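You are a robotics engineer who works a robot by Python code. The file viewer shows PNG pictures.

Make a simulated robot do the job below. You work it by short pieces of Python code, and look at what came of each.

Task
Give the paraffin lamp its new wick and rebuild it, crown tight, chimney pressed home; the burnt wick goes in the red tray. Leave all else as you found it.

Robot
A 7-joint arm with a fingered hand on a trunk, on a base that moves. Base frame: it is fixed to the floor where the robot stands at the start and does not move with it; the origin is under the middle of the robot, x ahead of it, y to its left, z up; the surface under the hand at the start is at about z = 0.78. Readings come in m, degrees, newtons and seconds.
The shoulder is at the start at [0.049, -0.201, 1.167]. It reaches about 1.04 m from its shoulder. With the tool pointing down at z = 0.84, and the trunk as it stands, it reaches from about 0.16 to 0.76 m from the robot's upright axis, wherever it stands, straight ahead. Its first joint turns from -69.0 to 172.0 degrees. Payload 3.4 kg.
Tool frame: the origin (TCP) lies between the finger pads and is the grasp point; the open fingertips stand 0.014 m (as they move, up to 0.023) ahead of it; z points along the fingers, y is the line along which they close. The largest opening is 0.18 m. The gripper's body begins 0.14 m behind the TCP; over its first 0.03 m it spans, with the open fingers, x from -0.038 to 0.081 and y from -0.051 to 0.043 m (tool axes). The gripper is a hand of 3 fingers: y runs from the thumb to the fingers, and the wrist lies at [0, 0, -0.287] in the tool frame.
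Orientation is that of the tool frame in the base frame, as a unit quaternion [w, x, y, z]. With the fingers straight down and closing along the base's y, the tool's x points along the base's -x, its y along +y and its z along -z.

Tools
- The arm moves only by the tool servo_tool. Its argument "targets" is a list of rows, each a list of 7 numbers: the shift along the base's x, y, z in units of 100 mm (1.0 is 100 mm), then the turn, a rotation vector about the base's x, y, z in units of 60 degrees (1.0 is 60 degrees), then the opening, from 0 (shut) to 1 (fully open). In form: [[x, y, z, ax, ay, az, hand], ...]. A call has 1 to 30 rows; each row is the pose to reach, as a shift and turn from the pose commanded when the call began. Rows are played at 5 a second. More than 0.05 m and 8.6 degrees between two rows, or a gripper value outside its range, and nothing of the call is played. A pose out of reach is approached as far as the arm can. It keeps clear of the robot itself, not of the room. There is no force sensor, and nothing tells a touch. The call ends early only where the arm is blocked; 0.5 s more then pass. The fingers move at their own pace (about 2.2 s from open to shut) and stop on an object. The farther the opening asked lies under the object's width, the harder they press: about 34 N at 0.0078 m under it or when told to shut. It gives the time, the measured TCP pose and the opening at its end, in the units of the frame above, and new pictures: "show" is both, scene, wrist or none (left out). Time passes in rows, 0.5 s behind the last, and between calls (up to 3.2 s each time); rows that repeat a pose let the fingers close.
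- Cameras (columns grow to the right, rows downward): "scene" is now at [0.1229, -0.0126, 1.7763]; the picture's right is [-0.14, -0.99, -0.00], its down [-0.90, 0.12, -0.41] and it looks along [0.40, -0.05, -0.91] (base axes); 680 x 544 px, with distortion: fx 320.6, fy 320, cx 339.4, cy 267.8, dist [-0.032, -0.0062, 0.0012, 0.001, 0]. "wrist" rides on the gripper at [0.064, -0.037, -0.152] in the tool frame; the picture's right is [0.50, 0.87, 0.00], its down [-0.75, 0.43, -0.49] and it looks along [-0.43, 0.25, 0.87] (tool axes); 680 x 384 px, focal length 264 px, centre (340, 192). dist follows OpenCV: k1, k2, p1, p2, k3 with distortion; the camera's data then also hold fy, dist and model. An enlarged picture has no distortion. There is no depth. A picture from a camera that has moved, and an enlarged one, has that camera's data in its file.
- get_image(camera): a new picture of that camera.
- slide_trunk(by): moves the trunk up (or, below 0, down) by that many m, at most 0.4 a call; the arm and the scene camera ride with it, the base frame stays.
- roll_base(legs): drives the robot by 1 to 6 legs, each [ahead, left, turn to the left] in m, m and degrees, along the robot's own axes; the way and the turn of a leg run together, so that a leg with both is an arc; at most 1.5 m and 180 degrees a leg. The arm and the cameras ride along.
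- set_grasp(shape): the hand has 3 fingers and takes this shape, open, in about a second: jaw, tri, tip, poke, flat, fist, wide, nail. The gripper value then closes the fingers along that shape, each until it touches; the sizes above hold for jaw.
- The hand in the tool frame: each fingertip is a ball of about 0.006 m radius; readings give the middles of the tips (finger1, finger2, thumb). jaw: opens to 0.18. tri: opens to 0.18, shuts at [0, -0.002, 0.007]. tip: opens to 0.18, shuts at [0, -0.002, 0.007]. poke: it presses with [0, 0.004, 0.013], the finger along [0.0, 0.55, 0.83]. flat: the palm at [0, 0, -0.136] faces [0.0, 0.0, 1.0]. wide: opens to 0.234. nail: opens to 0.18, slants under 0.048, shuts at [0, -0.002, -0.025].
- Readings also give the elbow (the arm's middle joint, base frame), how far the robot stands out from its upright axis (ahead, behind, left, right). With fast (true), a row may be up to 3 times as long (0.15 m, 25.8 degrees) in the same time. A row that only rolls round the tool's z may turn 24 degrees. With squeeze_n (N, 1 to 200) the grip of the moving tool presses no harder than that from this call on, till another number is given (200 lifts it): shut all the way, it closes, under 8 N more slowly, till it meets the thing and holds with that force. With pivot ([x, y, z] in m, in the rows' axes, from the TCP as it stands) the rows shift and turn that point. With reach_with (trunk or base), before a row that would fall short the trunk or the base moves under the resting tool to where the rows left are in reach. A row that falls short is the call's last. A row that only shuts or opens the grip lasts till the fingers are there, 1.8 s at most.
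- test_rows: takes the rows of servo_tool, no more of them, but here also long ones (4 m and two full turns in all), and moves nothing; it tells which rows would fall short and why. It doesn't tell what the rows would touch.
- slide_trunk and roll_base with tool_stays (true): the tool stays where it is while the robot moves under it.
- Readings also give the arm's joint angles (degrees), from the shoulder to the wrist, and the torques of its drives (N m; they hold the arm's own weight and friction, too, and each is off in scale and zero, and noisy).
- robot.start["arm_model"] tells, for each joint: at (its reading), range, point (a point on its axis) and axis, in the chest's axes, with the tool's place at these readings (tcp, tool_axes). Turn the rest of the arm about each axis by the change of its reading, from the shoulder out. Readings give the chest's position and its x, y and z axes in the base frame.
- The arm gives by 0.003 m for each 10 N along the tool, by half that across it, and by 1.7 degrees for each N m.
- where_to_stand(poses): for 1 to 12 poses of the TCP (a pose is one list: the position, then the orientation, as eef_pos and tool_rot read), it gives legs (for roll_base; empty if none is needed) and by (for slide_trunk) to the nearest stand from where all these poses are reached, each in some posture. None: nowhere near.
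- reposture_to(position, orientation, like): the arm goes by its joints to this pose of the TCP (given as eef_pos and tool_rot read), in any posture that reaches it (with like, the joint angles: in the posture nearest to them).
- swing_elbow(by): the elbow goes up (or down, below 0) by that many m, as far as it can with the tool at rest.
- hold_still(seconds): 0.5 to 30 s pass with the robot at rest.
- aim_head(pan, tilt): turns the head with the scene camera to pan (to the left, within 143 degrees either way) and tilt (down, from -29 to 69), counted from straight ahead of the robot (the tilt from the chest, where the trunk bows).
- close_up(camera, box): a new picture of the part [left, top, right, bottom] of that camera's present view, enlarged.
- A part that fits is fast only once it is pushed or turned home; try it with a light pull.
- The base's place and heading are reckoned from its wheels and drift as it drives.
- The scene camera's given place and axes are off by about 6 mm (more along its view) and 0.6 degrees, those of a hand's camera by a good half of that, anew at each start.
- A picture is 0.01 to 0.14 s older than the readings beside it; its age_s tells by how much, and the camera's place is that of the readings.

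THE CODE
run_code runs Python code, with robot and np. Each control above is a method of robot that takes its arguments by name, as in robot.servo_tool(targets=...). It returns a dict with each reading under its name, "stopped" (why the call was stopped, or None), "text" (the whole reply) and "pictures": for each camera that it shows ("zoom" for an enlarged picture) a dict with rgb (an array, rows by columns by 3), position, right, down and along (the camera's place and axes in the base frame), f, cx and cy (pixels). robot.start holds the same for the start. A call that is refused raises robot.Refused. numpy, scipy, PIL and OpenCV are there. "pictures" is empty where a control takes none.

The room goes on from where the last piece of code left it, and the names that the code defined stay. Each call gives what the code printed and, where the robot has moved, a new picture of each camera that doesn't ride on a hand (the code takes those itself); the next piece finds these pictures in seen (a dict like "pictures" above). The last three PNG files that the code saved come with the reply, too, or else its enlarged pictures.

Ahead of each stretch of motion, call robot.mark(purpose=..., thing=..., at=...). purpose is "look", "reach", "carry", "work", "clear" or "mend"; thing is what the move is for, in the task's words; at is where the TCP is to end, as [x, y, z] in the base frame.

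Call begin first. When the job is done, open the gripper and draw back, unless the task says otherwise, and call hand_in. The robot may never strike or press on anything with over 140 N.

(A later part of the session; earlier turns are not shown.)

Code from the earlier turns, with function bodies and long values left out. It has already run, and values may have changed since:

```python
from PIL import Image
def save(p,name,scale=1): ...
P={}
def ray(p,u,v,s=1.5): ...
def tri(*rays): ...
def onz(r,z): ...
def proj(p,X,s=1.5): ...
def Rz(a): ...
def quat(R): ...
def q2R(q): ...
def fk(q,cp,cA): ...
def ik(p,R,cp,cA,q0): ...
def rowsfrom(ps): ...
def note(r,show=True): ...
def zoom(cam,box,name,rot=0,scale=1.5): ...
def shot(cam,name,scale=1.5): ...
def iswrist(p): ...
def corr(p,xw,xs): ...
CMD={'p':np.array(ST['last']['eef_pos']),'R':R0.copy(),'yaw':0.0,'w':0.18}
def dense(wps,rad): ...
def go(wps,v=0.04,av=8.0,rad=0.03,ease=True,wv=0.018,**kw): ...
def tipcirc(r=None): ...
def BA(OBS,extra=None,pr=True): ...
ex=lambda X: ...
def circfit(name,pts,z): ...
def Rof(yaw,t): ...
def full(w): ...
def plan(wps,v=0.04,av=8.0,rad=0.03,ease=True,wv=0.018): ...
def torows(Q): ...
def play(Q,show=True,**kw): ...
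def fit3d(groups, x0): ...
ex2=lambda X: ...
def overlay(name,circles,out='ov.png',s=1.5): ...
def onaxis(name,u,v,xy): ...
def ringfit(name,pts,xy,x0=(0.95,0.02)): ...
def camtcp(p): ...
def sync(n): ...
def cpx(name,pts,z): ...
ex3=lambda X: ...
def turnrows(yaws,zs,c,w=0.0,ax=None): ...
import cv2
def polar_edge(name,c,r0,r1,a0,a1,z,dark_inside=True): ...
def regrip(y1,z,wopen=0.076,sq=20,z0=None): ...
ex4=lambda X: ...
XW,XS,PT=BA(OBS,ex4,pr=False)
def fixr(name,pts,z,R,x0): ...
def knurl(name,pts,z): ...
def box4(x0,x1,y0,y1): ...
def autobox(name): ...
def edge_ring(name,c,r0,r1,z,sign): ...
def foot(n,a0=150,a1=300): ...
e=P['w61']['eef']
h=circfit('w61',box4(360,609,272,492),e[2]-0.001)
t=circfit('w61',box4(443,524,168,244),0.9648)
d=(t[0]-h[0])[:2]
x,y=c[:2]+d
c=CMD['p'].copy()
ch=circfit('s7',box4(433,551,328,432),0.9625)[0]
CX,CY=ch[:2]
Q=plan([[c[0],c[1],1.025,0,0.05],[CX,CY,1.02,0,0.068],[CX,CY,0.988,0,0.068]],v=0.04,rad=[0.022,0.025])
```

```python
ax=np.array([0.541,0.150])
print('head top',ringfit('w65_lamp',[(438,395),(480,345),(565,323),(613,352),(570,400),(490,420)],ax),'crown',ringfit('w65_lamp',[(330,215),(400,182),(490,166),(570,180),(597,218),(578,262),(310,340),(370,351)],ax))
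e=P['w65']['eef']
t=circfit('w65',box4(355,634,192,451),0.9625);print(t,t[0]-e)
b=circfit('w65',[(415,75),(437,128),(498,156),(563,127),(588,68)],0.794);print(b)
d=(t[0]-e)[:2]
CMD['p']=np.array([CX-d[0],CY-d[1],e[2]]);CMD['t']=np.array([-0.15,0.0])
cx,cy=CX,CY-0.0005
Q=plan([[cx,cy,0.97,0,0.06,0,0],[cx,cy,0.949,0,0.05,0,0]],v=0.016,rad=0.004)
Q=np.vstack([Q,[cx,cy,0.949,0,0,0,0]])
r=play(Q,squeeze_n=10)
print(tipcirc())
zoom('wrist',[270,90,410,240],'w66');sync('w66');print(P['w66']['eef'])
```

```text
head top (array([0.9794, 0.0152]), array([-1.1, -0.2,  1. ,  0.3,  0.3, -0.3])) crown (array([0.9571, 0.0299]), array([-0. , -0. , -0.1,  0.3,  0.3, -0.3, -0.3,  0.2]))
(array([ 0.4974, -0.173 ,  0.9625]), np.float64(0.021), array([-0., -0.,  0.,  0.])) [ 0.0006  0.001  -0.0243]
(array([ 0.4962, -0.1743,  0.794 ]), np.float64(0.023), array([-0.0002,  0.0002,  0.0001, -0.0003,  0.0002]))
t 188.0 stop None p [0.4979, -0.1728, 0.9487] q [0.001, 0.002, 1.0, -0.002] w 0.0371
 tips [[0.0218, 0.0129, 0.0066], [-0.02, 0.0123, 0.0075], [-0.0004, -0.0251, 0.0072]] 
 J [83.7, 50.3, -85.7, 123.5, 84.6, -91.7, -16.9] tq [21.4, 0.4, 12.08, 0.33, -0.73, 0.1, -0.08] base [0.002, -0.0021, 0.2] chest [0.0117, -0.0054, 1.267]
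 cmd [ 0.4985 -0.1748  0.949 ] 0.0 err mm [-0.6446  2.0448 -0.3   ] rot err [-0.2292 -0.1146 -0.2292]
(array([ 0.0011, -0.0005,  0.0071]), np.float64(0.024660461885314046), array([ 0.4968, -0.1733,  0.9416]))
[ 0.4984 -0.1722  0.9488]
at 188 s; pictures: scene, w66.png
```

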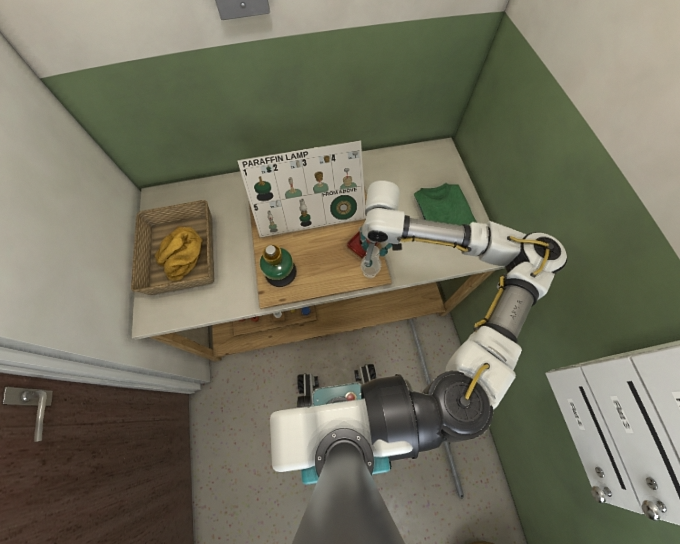

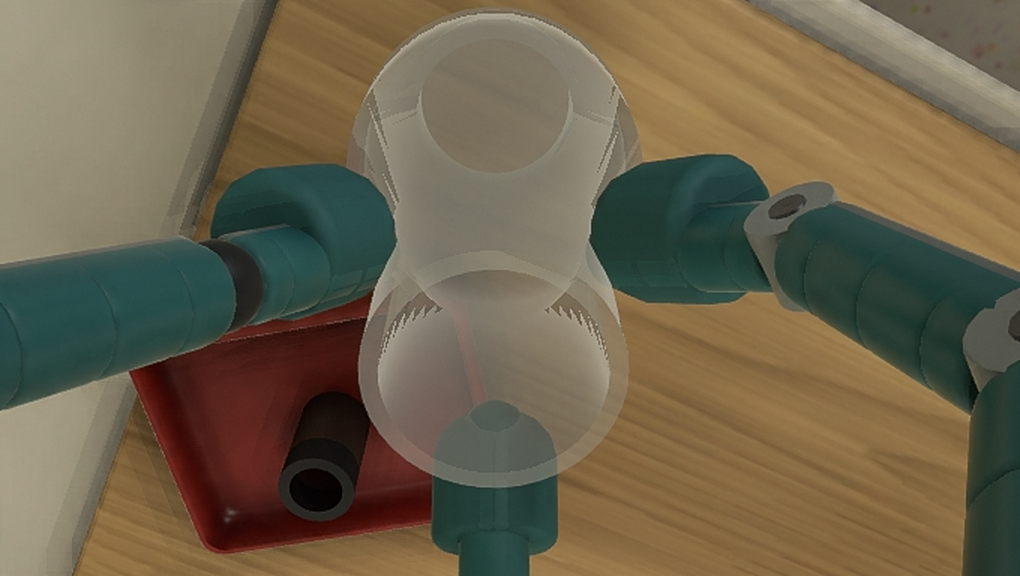

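```python
CMD['w']=0.0
LX,LY=0.5412,0.1502
c=CMD['p'].copy()
robot.mark(purpose='carry',thing='chimney',at=[LX,LY,1.098])
Q=plan([[c[0],c[1],1.05,0,0],[0.525,0.0,1.168,0,0],[LX+0.001,LY-0.002,1.168,0,0],[LX+0.001,LY-0.002,1.148,0,0]],v=0.035,rad=[0.05,0.06,0.016])
print(Q[:,:3]);print(robot.test_rows(targets=torows(Q))['text'])
r=play(Q)
print(tipcirc())
zoom('wrist',[290,90,390,170],'w67a');sync('w67a');print(P['w67a']['eef'])
zoom('wrist',[290,155,390,235],'w67b');sync('w67b')
zoom('scene',[240,212,310,282],'s67')
```

```text
[[ 0.4985 -0.1748  0.9647]
 [ 0.4985 -0.1748  0.9962]
 [ 0.4992 -0.1703  1.0304]
 [ 0.5018 -0.1536  1.0604]
 [ 0.5058 -0.1271  1.0822]
 [ 0.5101 -0.0987  1.1014]
 [ 0.5144 -0.0702  1.1207]
 [ 0.5187 -0.0415  1.1397]
 [ 0.5231 -0.0108  1.155 ]
 [ 0.5274  0.0222  1.1645]
 [ 0.5315  0.0564  1.1679]
 [ 0.5355  0.0908  1.168 ]
 [ 0.5395  0.1252  1.168 ]
 [ 0.542   0.1467  1.1602]
 [ 0.5422  0.1482  1.148 ]]
every row is in reach
fingertips at the last pose, as now bent (base frame): [[0.52, 0.163, 1.141], [0.562, 0.162, 1.141], [0.542, 0.125, 1.141]]
t 191.6 stop None p [0.5403, 0.1486, 1.1501] q [0.002, 0.002, 1.0, 0.0] w 0.0375
 tips [[0.021, 0.0134, 0.0072], [-0.02, 0.0123, 0.0075], [-0.0004, -0.0251, 0.0072]] 
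 J [108.0, 2.5, -84.3, 83.8, 105.4, -97.9, -6.6] tq [25.33, 2.04, 11.38, -1.73, -0.9, 0.06, 0.01] base [0.002, -0.0022, 0.2] chest [0.0112, -0.0021, 1.268]
 cmd [0.5422 0.1482 1.148 ] 0.0 err mm [-1.9  0.4  2.1] rot err [ 0.     -0.2292 -0.2292]
(array([ 0.0009, -0.0006,  0.0073]), np.float64(0.02452907581415681), array([0.5395, 0.148 , 1.1428]))
[0.5391 0.1489 1.1495]
at 192 s; pictures: scene, w67a.png, w67b.png, s67.png
```

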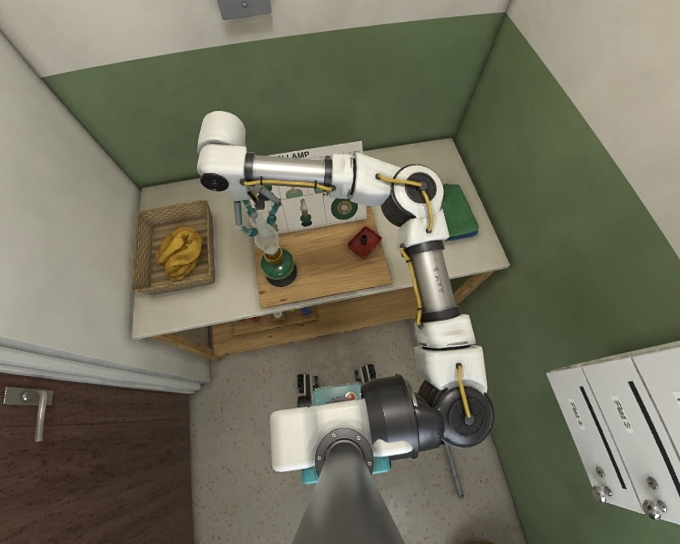

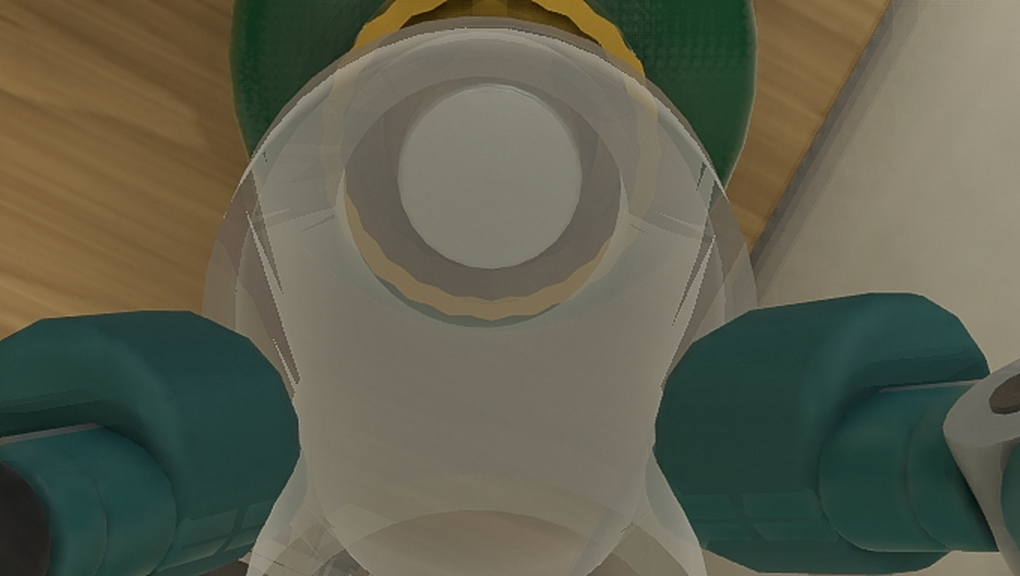

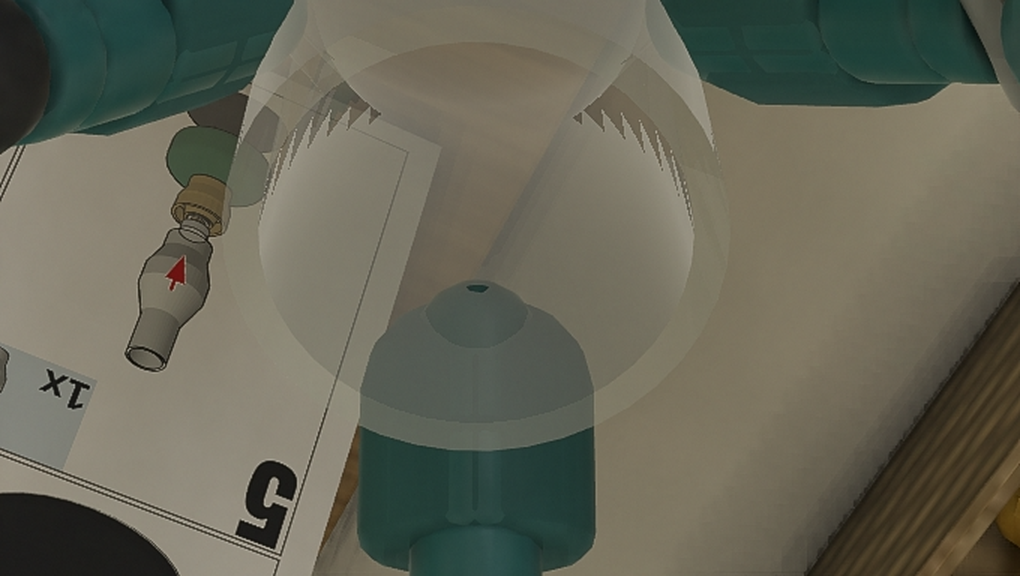

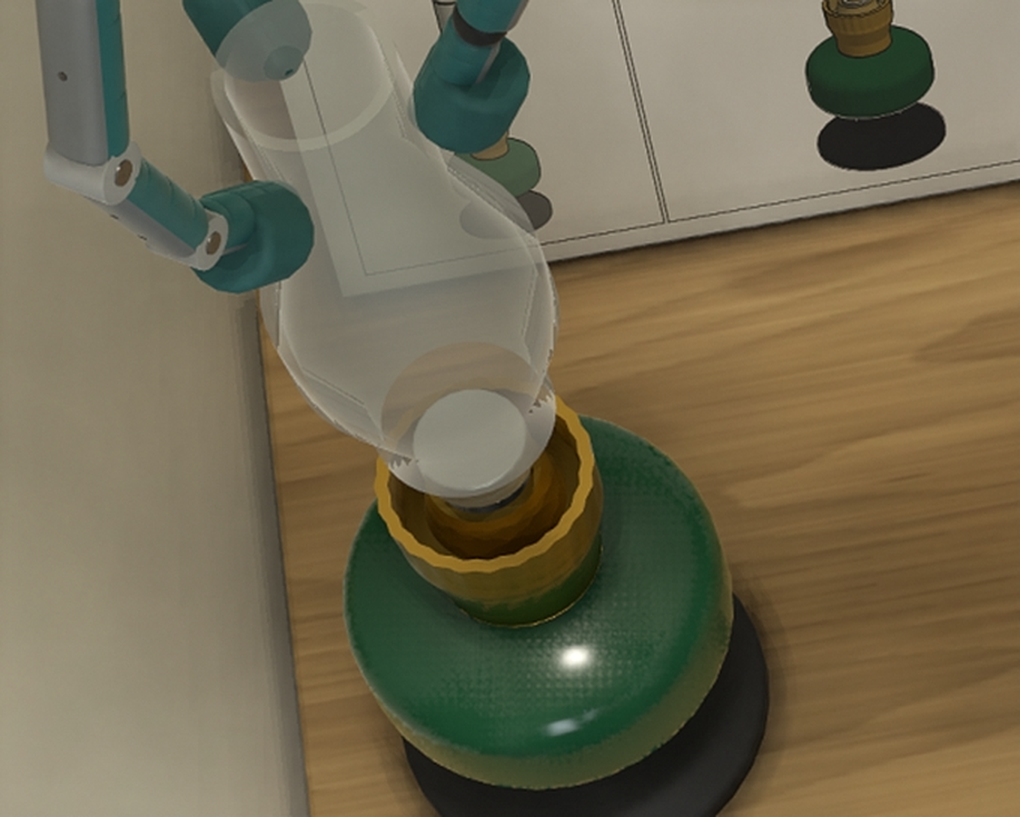

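```python
e=P['w67a']['eef']
b=circfit('w67a',[(346,200),(362,258),(420,312),(487,327),(560,305),(605,250),(621,195)],e[2]-0.155);print('foot',b)
t=circfit('w67b',[(223,230),(730,225),(478,5),(478,450),(361,425),(594,427)],e[2]+0.0137);print('top',t)
s=circfit('w67a',box4(398,582,86,269),0.9803);print('spreader',s)
k=circfit('w67a',[(352,52),(390,5),(590,5),(640,60),(657,150),(490,322),(400,298),(570,298),(320,165)],0.958);print('crown',k)
e6=P['w66']['eef']
print('ref foot',circfit('w66',[(421,105),(432,142),(462,167),(497,173),(540,158),(562,130),(569,100)],0.794),'ref top',circfit('w66',box4(358,629,250,487),0.9625))
```

```text
foot (array([0.5392, 0.1479, 0.9945]), np.float64(0.022), array([-0.0002,  0.0002, -0.    , -0.0001,  0.0001, -0.0002,  0.0001]))
top (array([0.5393, 0.1497, 1.1632]), np.float64(0.021), array([-0.    , -0.    ,  0.    , -0.    , -0.    ,  0.0001]))
spreader (array([0.5397, 0.1495, 0.9803]), np.float64(0.0152), array([ 0.0001,  0.0001, -0.0001, -0.0001]))
crown (array([0.5407, 0.1498, 0.958 ]), np.float64(0.0301), array([-0.0007,  0.0001,  0.0003,  0.0005, -0.0005,  0.0002,  0.0005, -0.0005,  0.0001]))
ref foot (array([ 0.4979, -0.1748,  0.794 ]), np.float64(0.0222), array([-0.0003,  0.0004,  0.0002, -0.0003, -0.0001, -0.    ,  0.0001])) ref top (array([ 0.4981, -0.1716,  0.9625]), np.float64(0.0209), array([ 0.0001,  0.0001, -0.0001, -0.0001]))
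at 192 s; pictures: none, as the robot has not moved
```

```python
c=CMD['p'].copy();dz=c[2]-1.1497
x,y=c[0]+0.001,c[1]+0.0004
r=play([[x,y,z+dz,0,0,0.5,0.0] for z in [1.146,1.139,1.130,1.123,1.118]])
zoom('wrist',[290,90,390,170],'w68a');sync('w68a');print(P['w68a']['eef'])
zoom('scene',[252,232,302,282],'s68')
```

```text
t 193.0 stop None p [0.5433, 0.1511, 1.1168] q [0.003, 0.001, 1.0, 0.005] w 0.0375
 tips [[0.021, 0.0134, 0.0072], [-0.02, 0.0123, 0.0075], [-0.0004, -0.0251, 0.0072]] 
 J [105.1, 3.0, -85.7, 85.6, 102.8, -95.4, -6.1] tq [25.85, 2.55, 11.45, -1.74, -0.78, 0.13, 0.19] base [0.002, -0.0021, 0.2] chest [0.0113, -0.0023, 1.268]
 cmd [0.5432 0.1486 1.1163] 0.0 err mm [0.1 2.5 0.5] rot err [ 0.073  -0.3433 -0.1161]
[0.5433 0.1515 1.1153]
at 193 s; pictures: scene, w68a.png, s68.png
```

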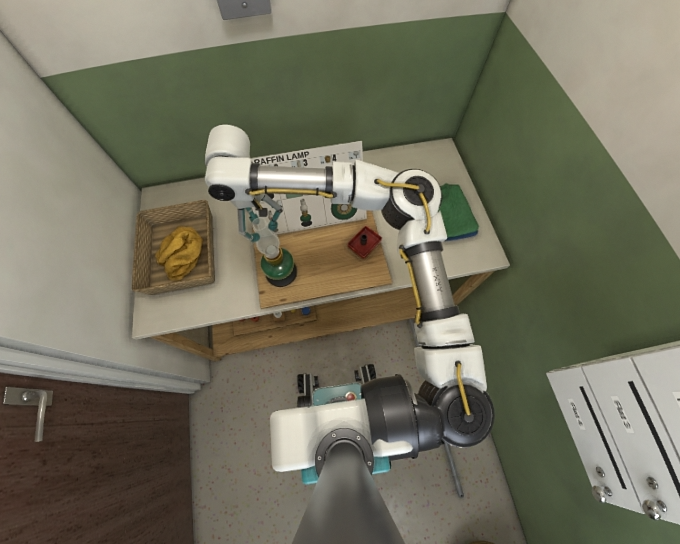

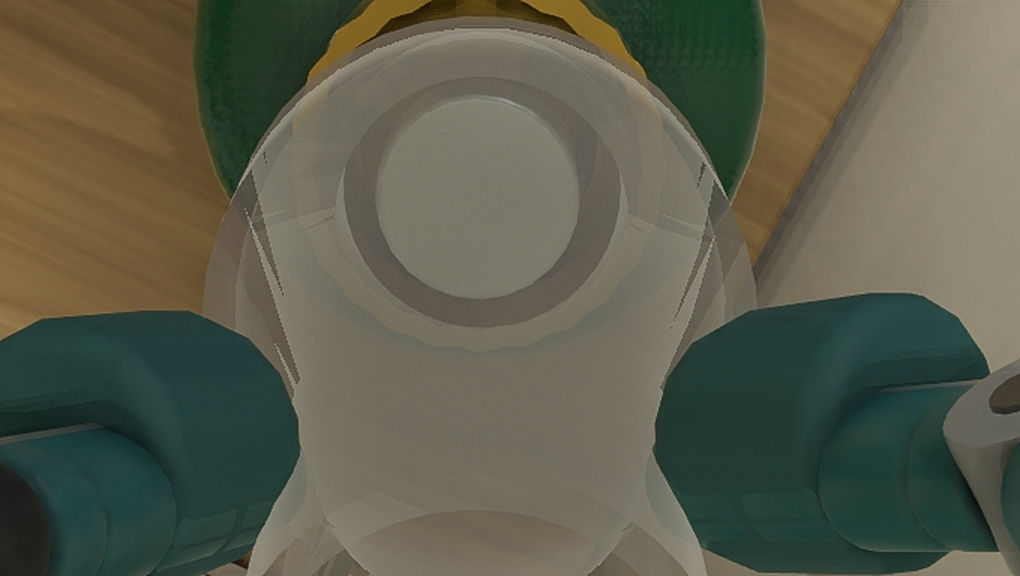

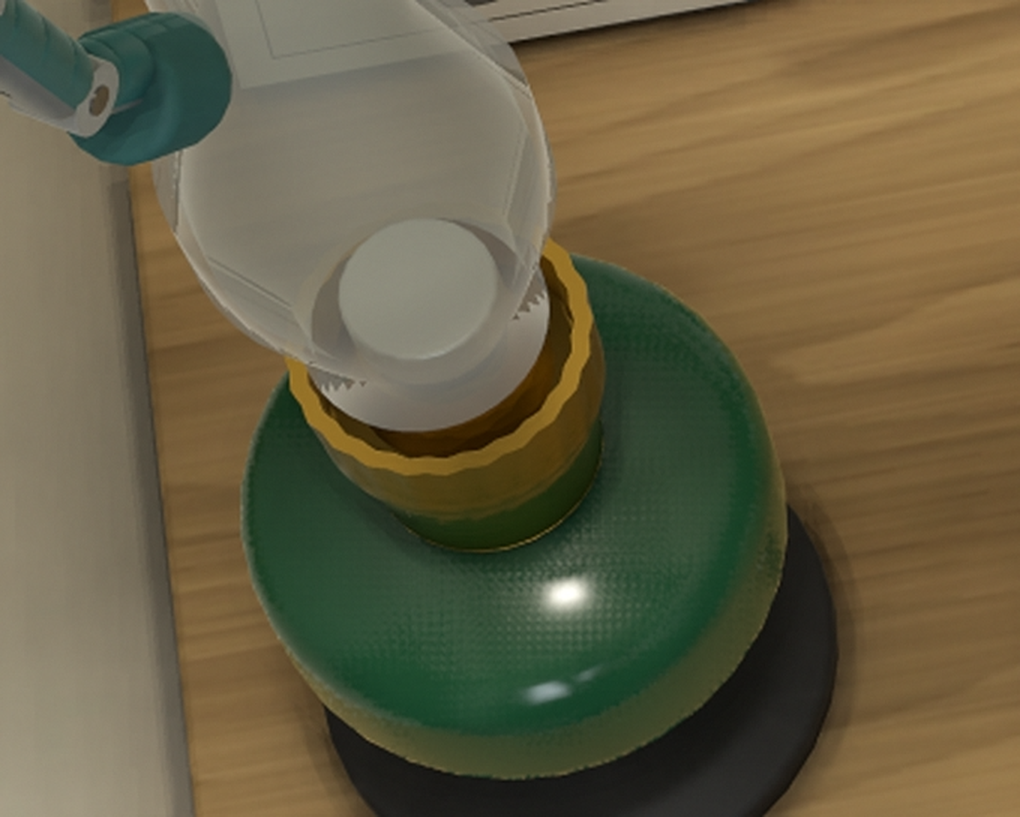

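```python
e=P['w68a']['eef']
b=circfit('w68a',[(346,200),(362,258),(420,312),(487,327),(560,305),(605,250),(621,195)],e[2]-0.155);print('foot',b)
s=circfit('w68a',box4(376,579,95,299),0.9803);print('spreader',s)
k=circfit('w68a',[(308,80),(330,42),(368,3),(585,3),(622,40),(646,75),(663,180),(480,351),(293,175),(370,312),(590,312)],0.958);print('crown',k)
print(k[0]-b[0],s[0]-b[0])
print('scene foot',fixr('s68',[(312,378),(345,412),(425,432),(500,400),(540,350),(549,300)],e[2]-0.155,0.0245,[LX,LY]),circfit('s68',[(312,378),(345,412),(425,432),(500,400),(540,350),(549,300)],e[2]-0.155),'crown',circfit('s68',[(287,365),(310,425),(360,465),(435,475),(510,452),(570,400),(593,325),(575,262)],0.958))
```

```text
foot (array([0.5434, 0.1515, 0.9603]), np.float64(0.022), array([-0.0001,  0.0002, -0.    , -0.0001,  0.0001, -0.0002,  0.0001]))
spreader (array([0.5401, 0.1489, 0.9803]), np.float64(0.0151), array([ 0.,  0., -0., -0.]))
crown (array([0.5407, 0.1492, 0.958 ]), np.float64(0.0298), array([-0.    ,  0.    ,  0.0002,  0.0001, -0.0001,  0.0001, -0.0002,  0.0003, -0.0002, -0.0002, -0.    ]))
[-0.0026 -0.0023 -0.0023] [-0.0033 -0.0026  0.02  ]
scene foot (array([0.5447, 0.1522]), array([-0.03, -0.03,  0.29, -0.27, -0.07,  0.18])) (array([0.5447, 0.1522, 0.9603]), np.float64(0.0246), array([-0.0001, -0.    ,  0.0003, -0.0003, -0.0001,  0.0001])) crown (array([0.5416, 0.1499, 0.958 ]), np.float64(0.0303), array([-0.0004,  0.0001,  0.0005, -0.0001, -0.0004,  0.0001,  0.    ,  0.0001]))
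at 193 s; pictures: none, as the robot has not moved
```

```python
c=CMD['p'].copy()
x,y=c[0]-0.0018,c[1]-0.002
r=play([[x,y,z,0,0,0.5,0.25] for z in [c[2],c[2]-0.0005,c[2]-0.002,c[2]-0.005]])
zoom('wrist',[290,90,390,170],'w69a');sync('w69a');print(P['w69a']['eef'])
zoom('scene',[252,232,302,282],'s69')
```

```text
t 194.2 stop None p [0.5415, 0.1475, 1.1105] q [-0.002, 0.001, 1.0, 0.006] w 0.0373
 tips [[0.0223, 0.0123, 0.007], [-0.02, 0.0123, 0.0075], [-0.0004, -0.0251, 0.0072]] 
 J [104.4, 3.7, -85.7, 86.4, 102.8, -95.2, -5.9] tq [25.38, 2.15, 11.43, -1.83, -0.83, 0.13, -0.03] base [0.002, -0.0021, 0.2] chest [0.0112, -0.0023, 1.268]
 cmd [0.5414 0.1466 1.1113] 0.0 err mm [ 0.1  0.9 -0.8] rot err [ 0.1873 -0.0203 -0.1151]
[0.5423 0.1466 1.1096]
at 194 s; pictures: scene, w69a.png, s69.png
```

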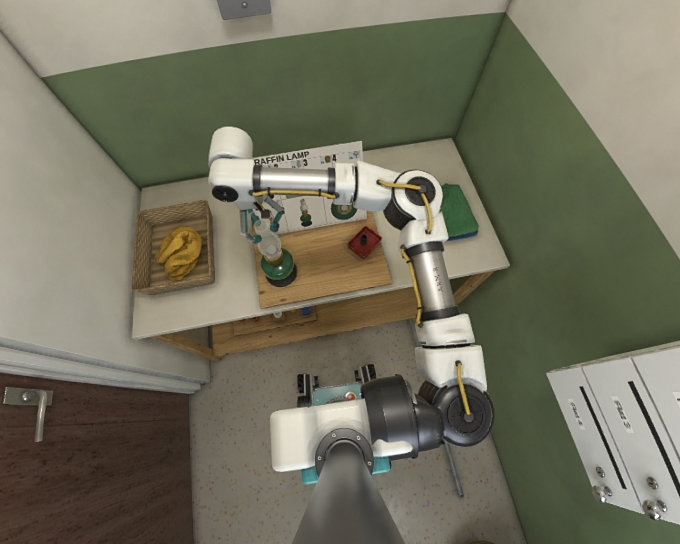

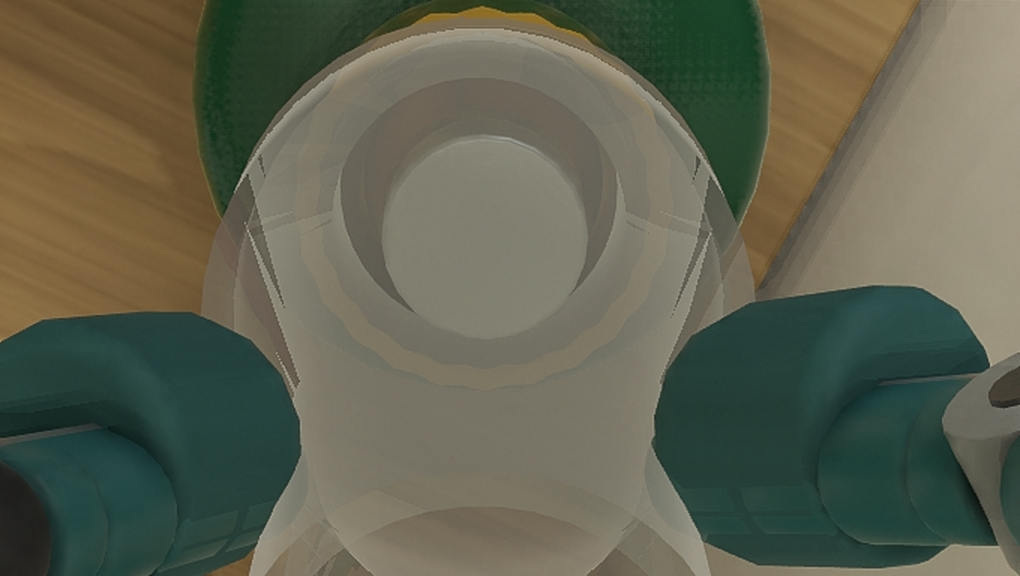

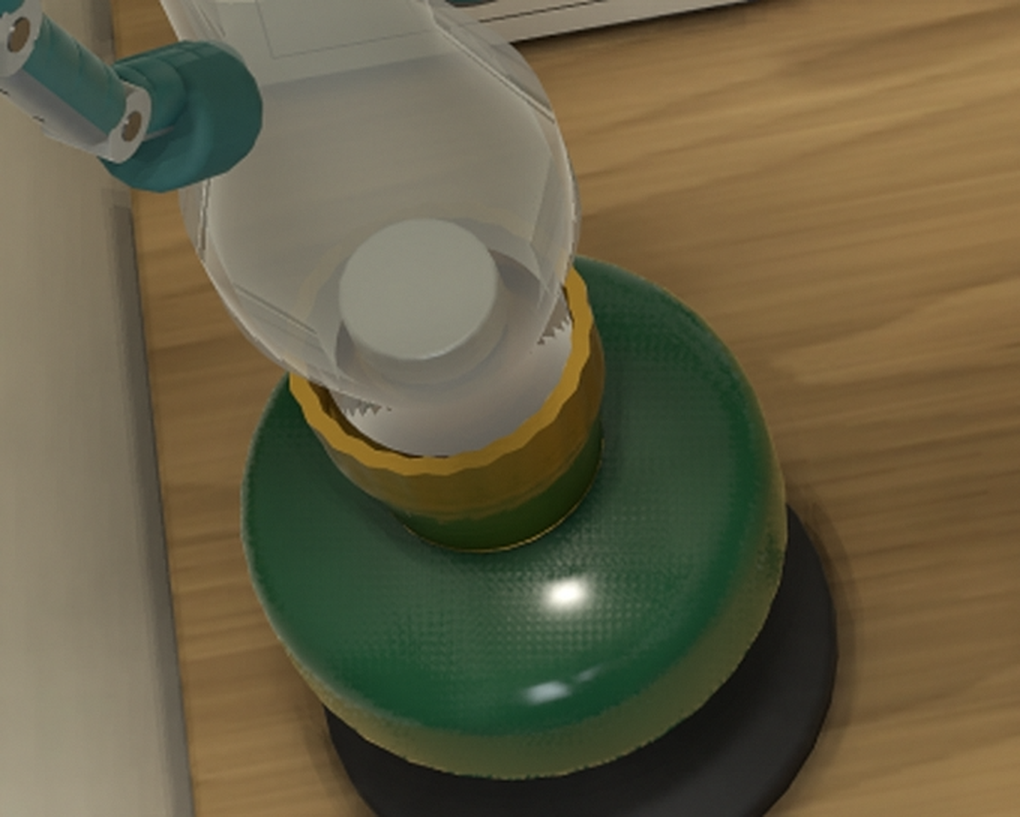

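```python
e=P['w69a']['eef']
print('spreader',circfit('w69a',box4(383,588,135,339),0.9803)[0],'foot',circfit('w69a',[(342,200),(358,258),(405,306),(575,292),(601,250),(617,195)],e[2]-0.155)[0])
c=CMD['p'].copy()
x,y=c[0],c[1]+0.001
r=play([[x,y,z,0,0,0.35,0.2] for z in [1.109,1.106,1.103,1.100,1.098]])
print(tipcirc())
zoom('wrist',[290,90,390,170],'w70a');sync('w70a');print(P['w70a']['eef'])
zoom('scene',[240,212,310,282],'s70')
```

```text
spreader [0.5415 0.1479 0.9803] foot [0.5418 0.1469 0.9546]
t 195.7 stop None p [0.5418, 0.1497, 1.0989] q [0.002, 0.001, 1.0, 0.002] w 0.0375
 tips [[0.0212, 0.0135, 0.0066], [-0.02, 0.0123, 0.0075], [-0.0004, -0.0251, 0.0072]] 
 J [103.6, 3.4, -87.2, 87.0, 101.8, -93.9, -5.5] tq [26.29, 2.29, 10.66, -1.49, -0.62, 0.08, -0.07] base [0.002, -0.0021, 0.2] chest [0.0117, -0.0016, 1.2706]
 cmd [0.5414 0.1476 1.098 ] 0.0 err mm [0.4 2.1 0.9] rot err [-0.121  -0.4288 -0.1157]
(array([ 0.001 , -0.0005,  0.0071]), np.float64(0.024604334523318505), array([0.5408, 0.1492, 1.0918]))
[0.5423 0.1498 1.0981]
at 196 s; pictures: scene, w70a.png, s70.png
```

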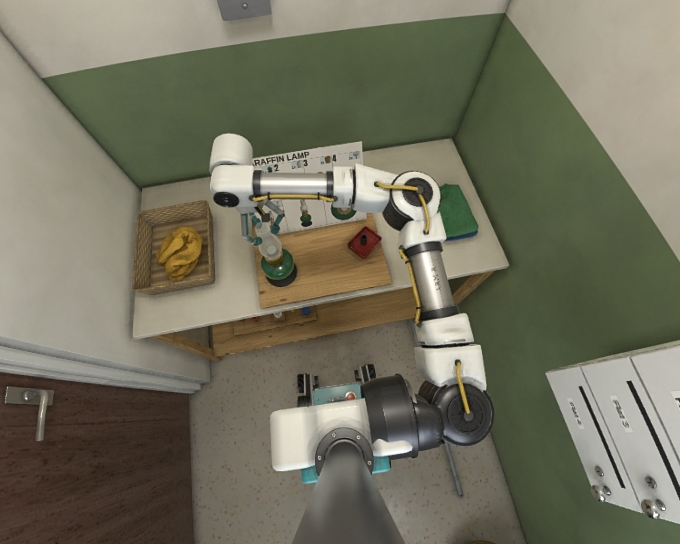

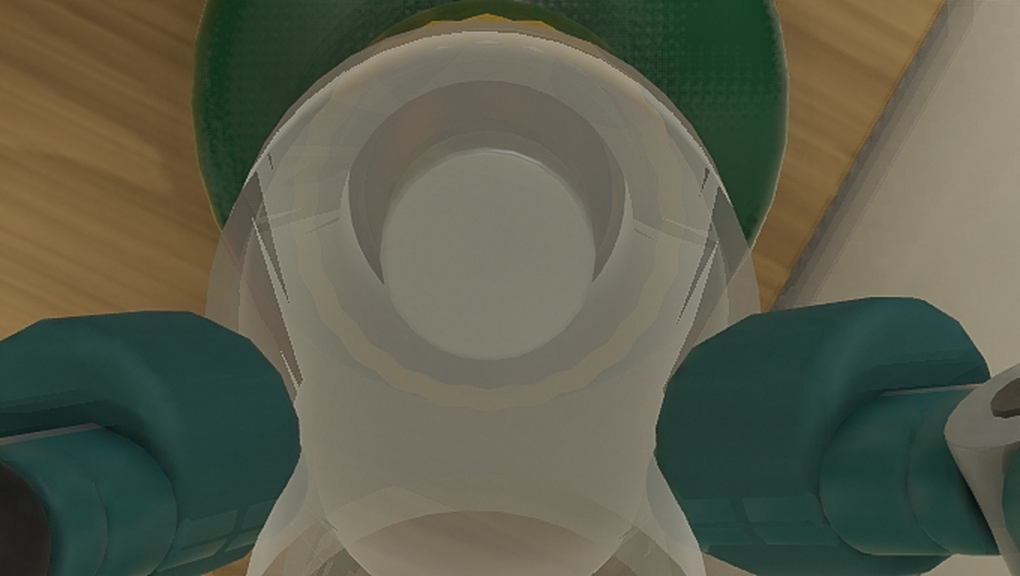

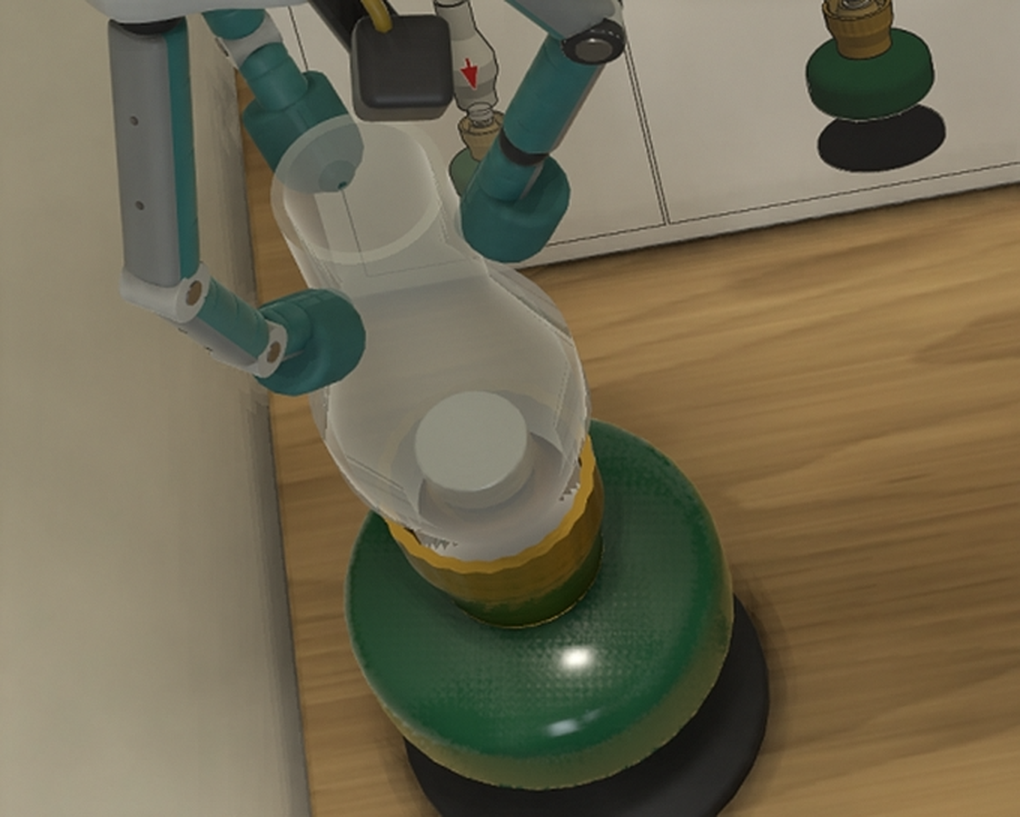

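```python
zoom('wrist',[290,155,390,235],'w70b');sync('w70b')
print('orig top',ringfit('w2_l',box4(376,583,352,543),np.array([0.5401,0.1499]),(1.11,0.021)),circfit('w2_l',box4(376,583,352,543),1.111),'spr',circfit('w2_l',box4(426,524,246,343),0.9803))
print('orig top scene',circfit('s2',box4(358,498,475,591),1.111),circfit('s2',box4(468,556,686,765),0.9803))
print('now scene',circfit('s70',box4(272,449,119,264),1.111),circfit('s70',box4(415,527,391,492),0.9803))
c=CMD['p'].copy()
robot.mark(purpose='work',thing='chimney',at=[LX,LY,1.095])
r=play([[c[0],c[1],z,0,0] for z in [1.098,1.0965,1.095,1.0935,1.092]],squeeze_n=20)
print(tipcirc())
zoom('wrist',[290,90,390,170],'w71a');sync('w71a');print(P['w71a']['eef'])
zoom('scene',[240,212,310,282],'s71')
```

```text
orig top (array([1.1132, 0.0206]), array([-0.6,  0.8, -0.1, -0.2])) (array([0.5405, 0.151 , 1.111 ]), np.float64(0.0209), array([ 0.0002,  0.0002, -0.0002, -0.0001])) spr (array([0.5403, 0.1511, 0.9803]), np.float64(0.0153), array([ 0.0002,  0.0002, -0.0002, -0.0002]))
orig top scene (array([0.5405, 0.1495, 1.111 ]), np.float64(0.0213), array([ 0.0004,  0.0004, -0.0004, -0.0005])) (array([0.5399, 0.1499, 0.9803]), np.float64(0.0156), array([-0.0001, -0.0001,  0.0001,  0.0001]))
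now scene (array([0.5415, 0.1494, 1.111 ]), np.float64(0.0207), array([ 0.0005,  0.0005, -0.0005, -0.0006])) (array([0.5408, 0.1493, 0.9803]), np.float64(0.0153), array([-0.0001, -0.0001,  0.0001,  0.0001]))
t 196.9 stop None p [0.5428, 0.1507, 1.0958] q [0.003, 0.001, 1.0, 0.002] w 0.0375
 tips [[0.0203, 0.0121, 0.0072], [-0.02, 0.0123, 0.0075], [0.0001, -0.0241, 0.0068]] 
 J [103.4, 3.4, -87.3, 87.1, 101.5, -93.7, -5.4] tq [22.59, -0.36, 9.96, -1.66, -0.15, 0.2, -0.07] base [0.002, -0.0021, 0.2] chest [0.0116, -0.0018, 1.2707]
 cmd [0.5414 0.1476 1.092 ] 0.0 err mm [1.4 3.1 3.8] rot err [-0.121  -0.5434 -0.116 ]
(array([ 0.0001, -0.0004,  0.0072]), np.float64(0.02374278875862882), array([0.5428, 0.1504, 1.0886]))
[0.5417 0.1499 1.0959]
at 197 s; pictures: scene, w70b.png, w71a.png, s71.png
```

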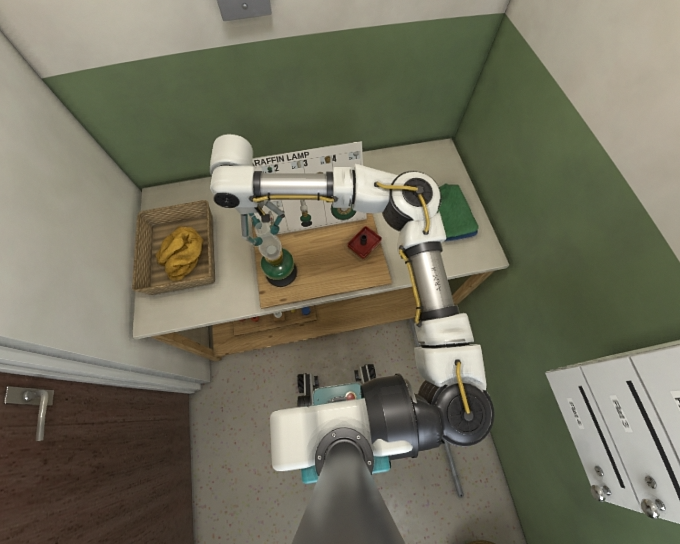

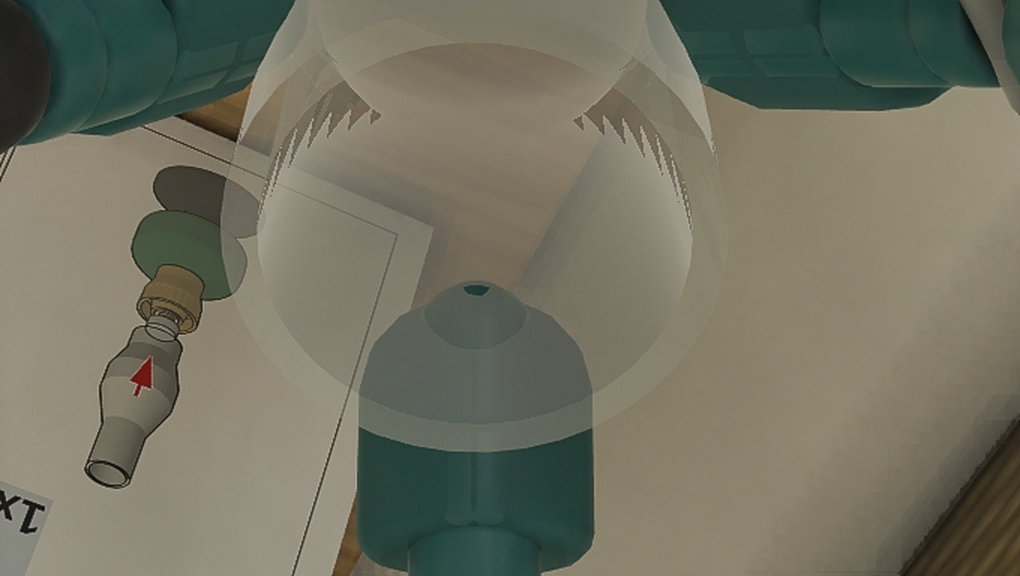

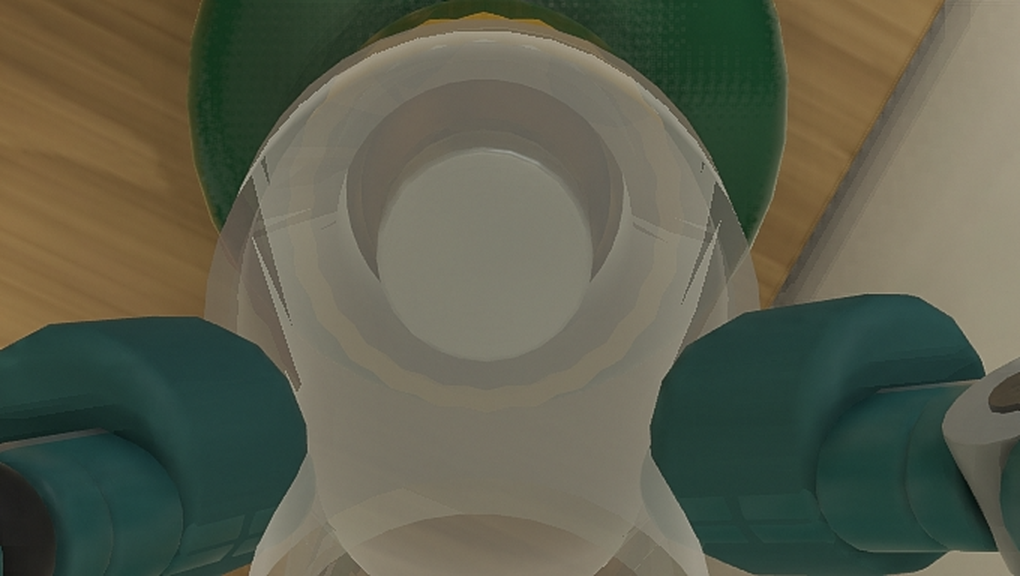

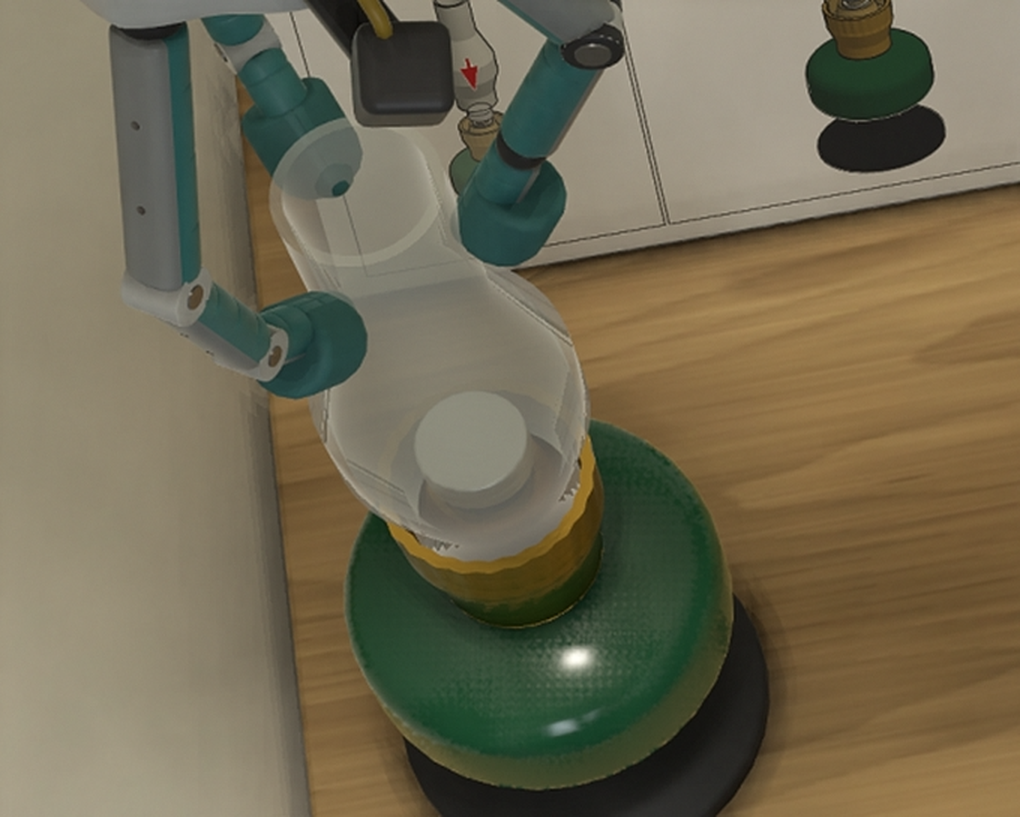

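```python
c=CMD['p'].copy()
r=play([[c[0],c[1],z,0,0] for z in [1.0905,1.089,1.0875,1.087]],squeeze_n=26)
print(tipcirc())
zoom('wrist',[290,90,390,170],'w72a');sync('w72a');print(P['w72a']['eef'])
zoom('scene',[240,212,310,282],'s72')
zoom('scene',[215,180,328,270],'s72b')
def rectify(name,c,z,half=0.05,n=500):
    p=corr(P[name],XW,XS);g=np.linspace(-half,half,n)
    X=np.stack([c[0]-g[:,None]+0*g[None,:],c[1]-g[None,:]+0*g[:,None],np.full((n,n),z)],-1).reshape(-1,3)
    uv=proj(p,X,1).astype(np.float32)
    return cv2.remap(P[name]['rgb'],uv[:,0].reshape(n,n),uv[:,1].reshape(n,n),cv2.INTER_CUBIC)
a=rectify('s3',[0.5403,0.1499],0.958);b=rectify('s72b',[0.5412,0.1495],0.958)
Image.fromarray(np.hstack([a,b])).save('cmp.png')
```

```text
t 197.9 stop None p [0.5404, 0.1501, 1.0948] q [0.005, 0.003, 1.0, 0.004] w 0.0381
 tips [[0.0207, 0.0139, 0.0059], [-0.02, 0.0119, 0.0062], [0.0001, -0.0227, 0.0062]] 
 J [103.2, 3.3, -87.4, 87.0, 101.1, -93.6, -5.4] tq [16.78, 0.1, 6.15, 0.1, 0.36, 0.54, 0.04] base [0.002, -0.0021, 0.2] chest [0.0088, -0.0022, 1.2712]
 cmd [0.5414 0.1476 1.087 ] 0.0 err mm [-1.   2.5  7.8] rot err [ 0.1078 -0.7719 -0.3463]
(array([0.0009, 0.0009, 0.0061]), np.float64(0.023640234924932287), array([0.5395, 0.1511, 1.0887]))
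[0.5432 0.1506 1.0962]
at 198 s; pictures: scene, s72.png, s72b.png, cmp.png
```

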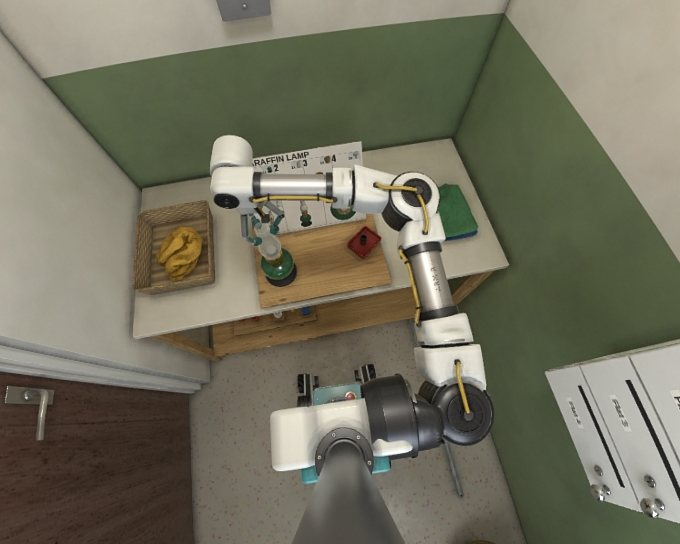

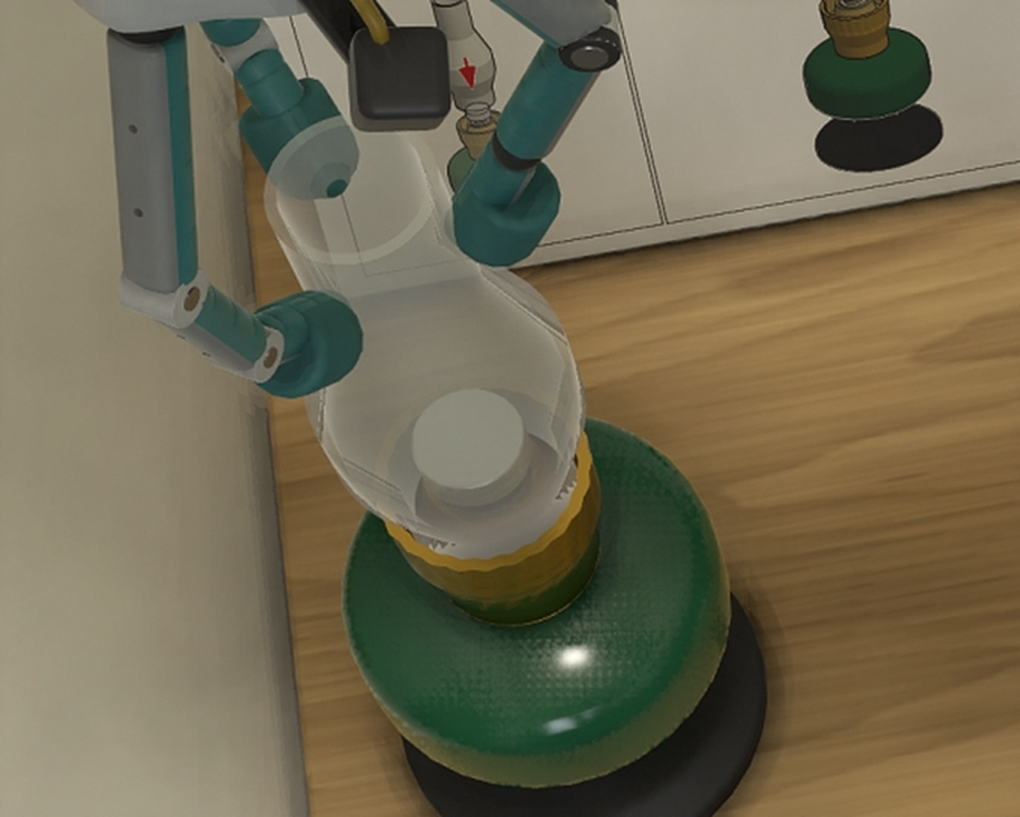

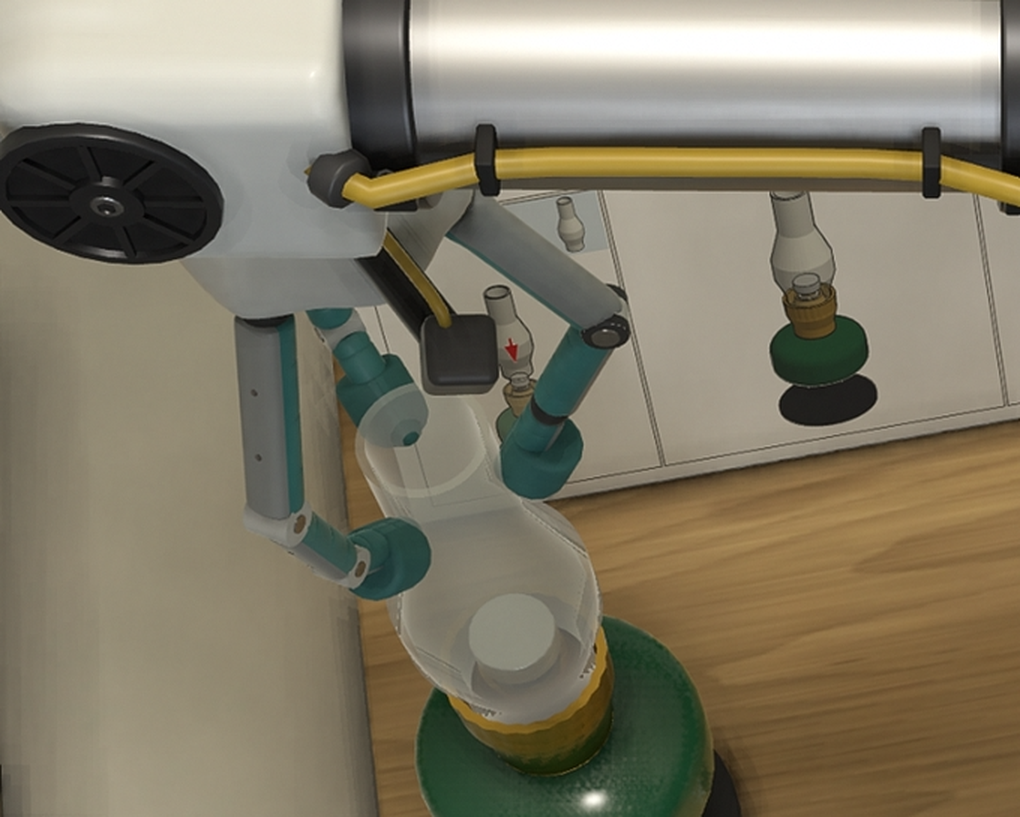

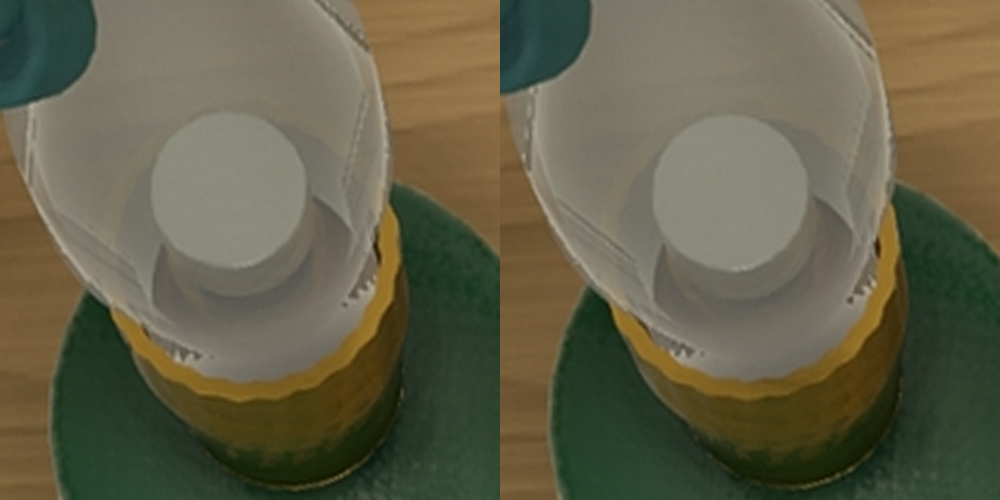

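```python
c=CMD['p'].copy()
r=play([[c[0],c[1],z,0,0] for z in [1.090,1.093,1.0955,1.097]],squeeze_n=15)
print(tipcirc())
zoom('wrist',[290,90,390,170],'w73a');sync('w73a');print(P['w73a']['eef'])
zoom('scene',[240,212,310,282],'s73')
```

```text
t 199.7 stop None p [0.543, 0.1499, 1.0976] q [0.001, 0.002, 1.0, 0.002] w 0.0382
 tips [[0.0213, 0.0119, 0.0076], [-0.0205, 0.0107, 0.0081], [0.0004, -0.0239, 0.0066]] 
 J [103.3, 3.4, -87.1, 87.1, 101.5, -94.0, -5.4] tq [27.19, 0.97, 12.71, -1.39, -0.46, 0.02, 0.03] base [0.002, -0.0021, 0.2] chest [0.0119, -0.0024, 1.2696]
 cmd [0.5414 0.1476 1.097 ] 0.0 err mm [1.6 2.3 0.6] rot err [-0.1212 -0.3139 -0.2299]
(array([ 0.0007, -0.0001,  0.0074]), np.float64(0.023812046394616877), array([0.5423, 0.1498, 1.0902]))
[0.5429 0.1508 1.0964]
at 200 s; pictures: scene, w73a.png, s73.png
```

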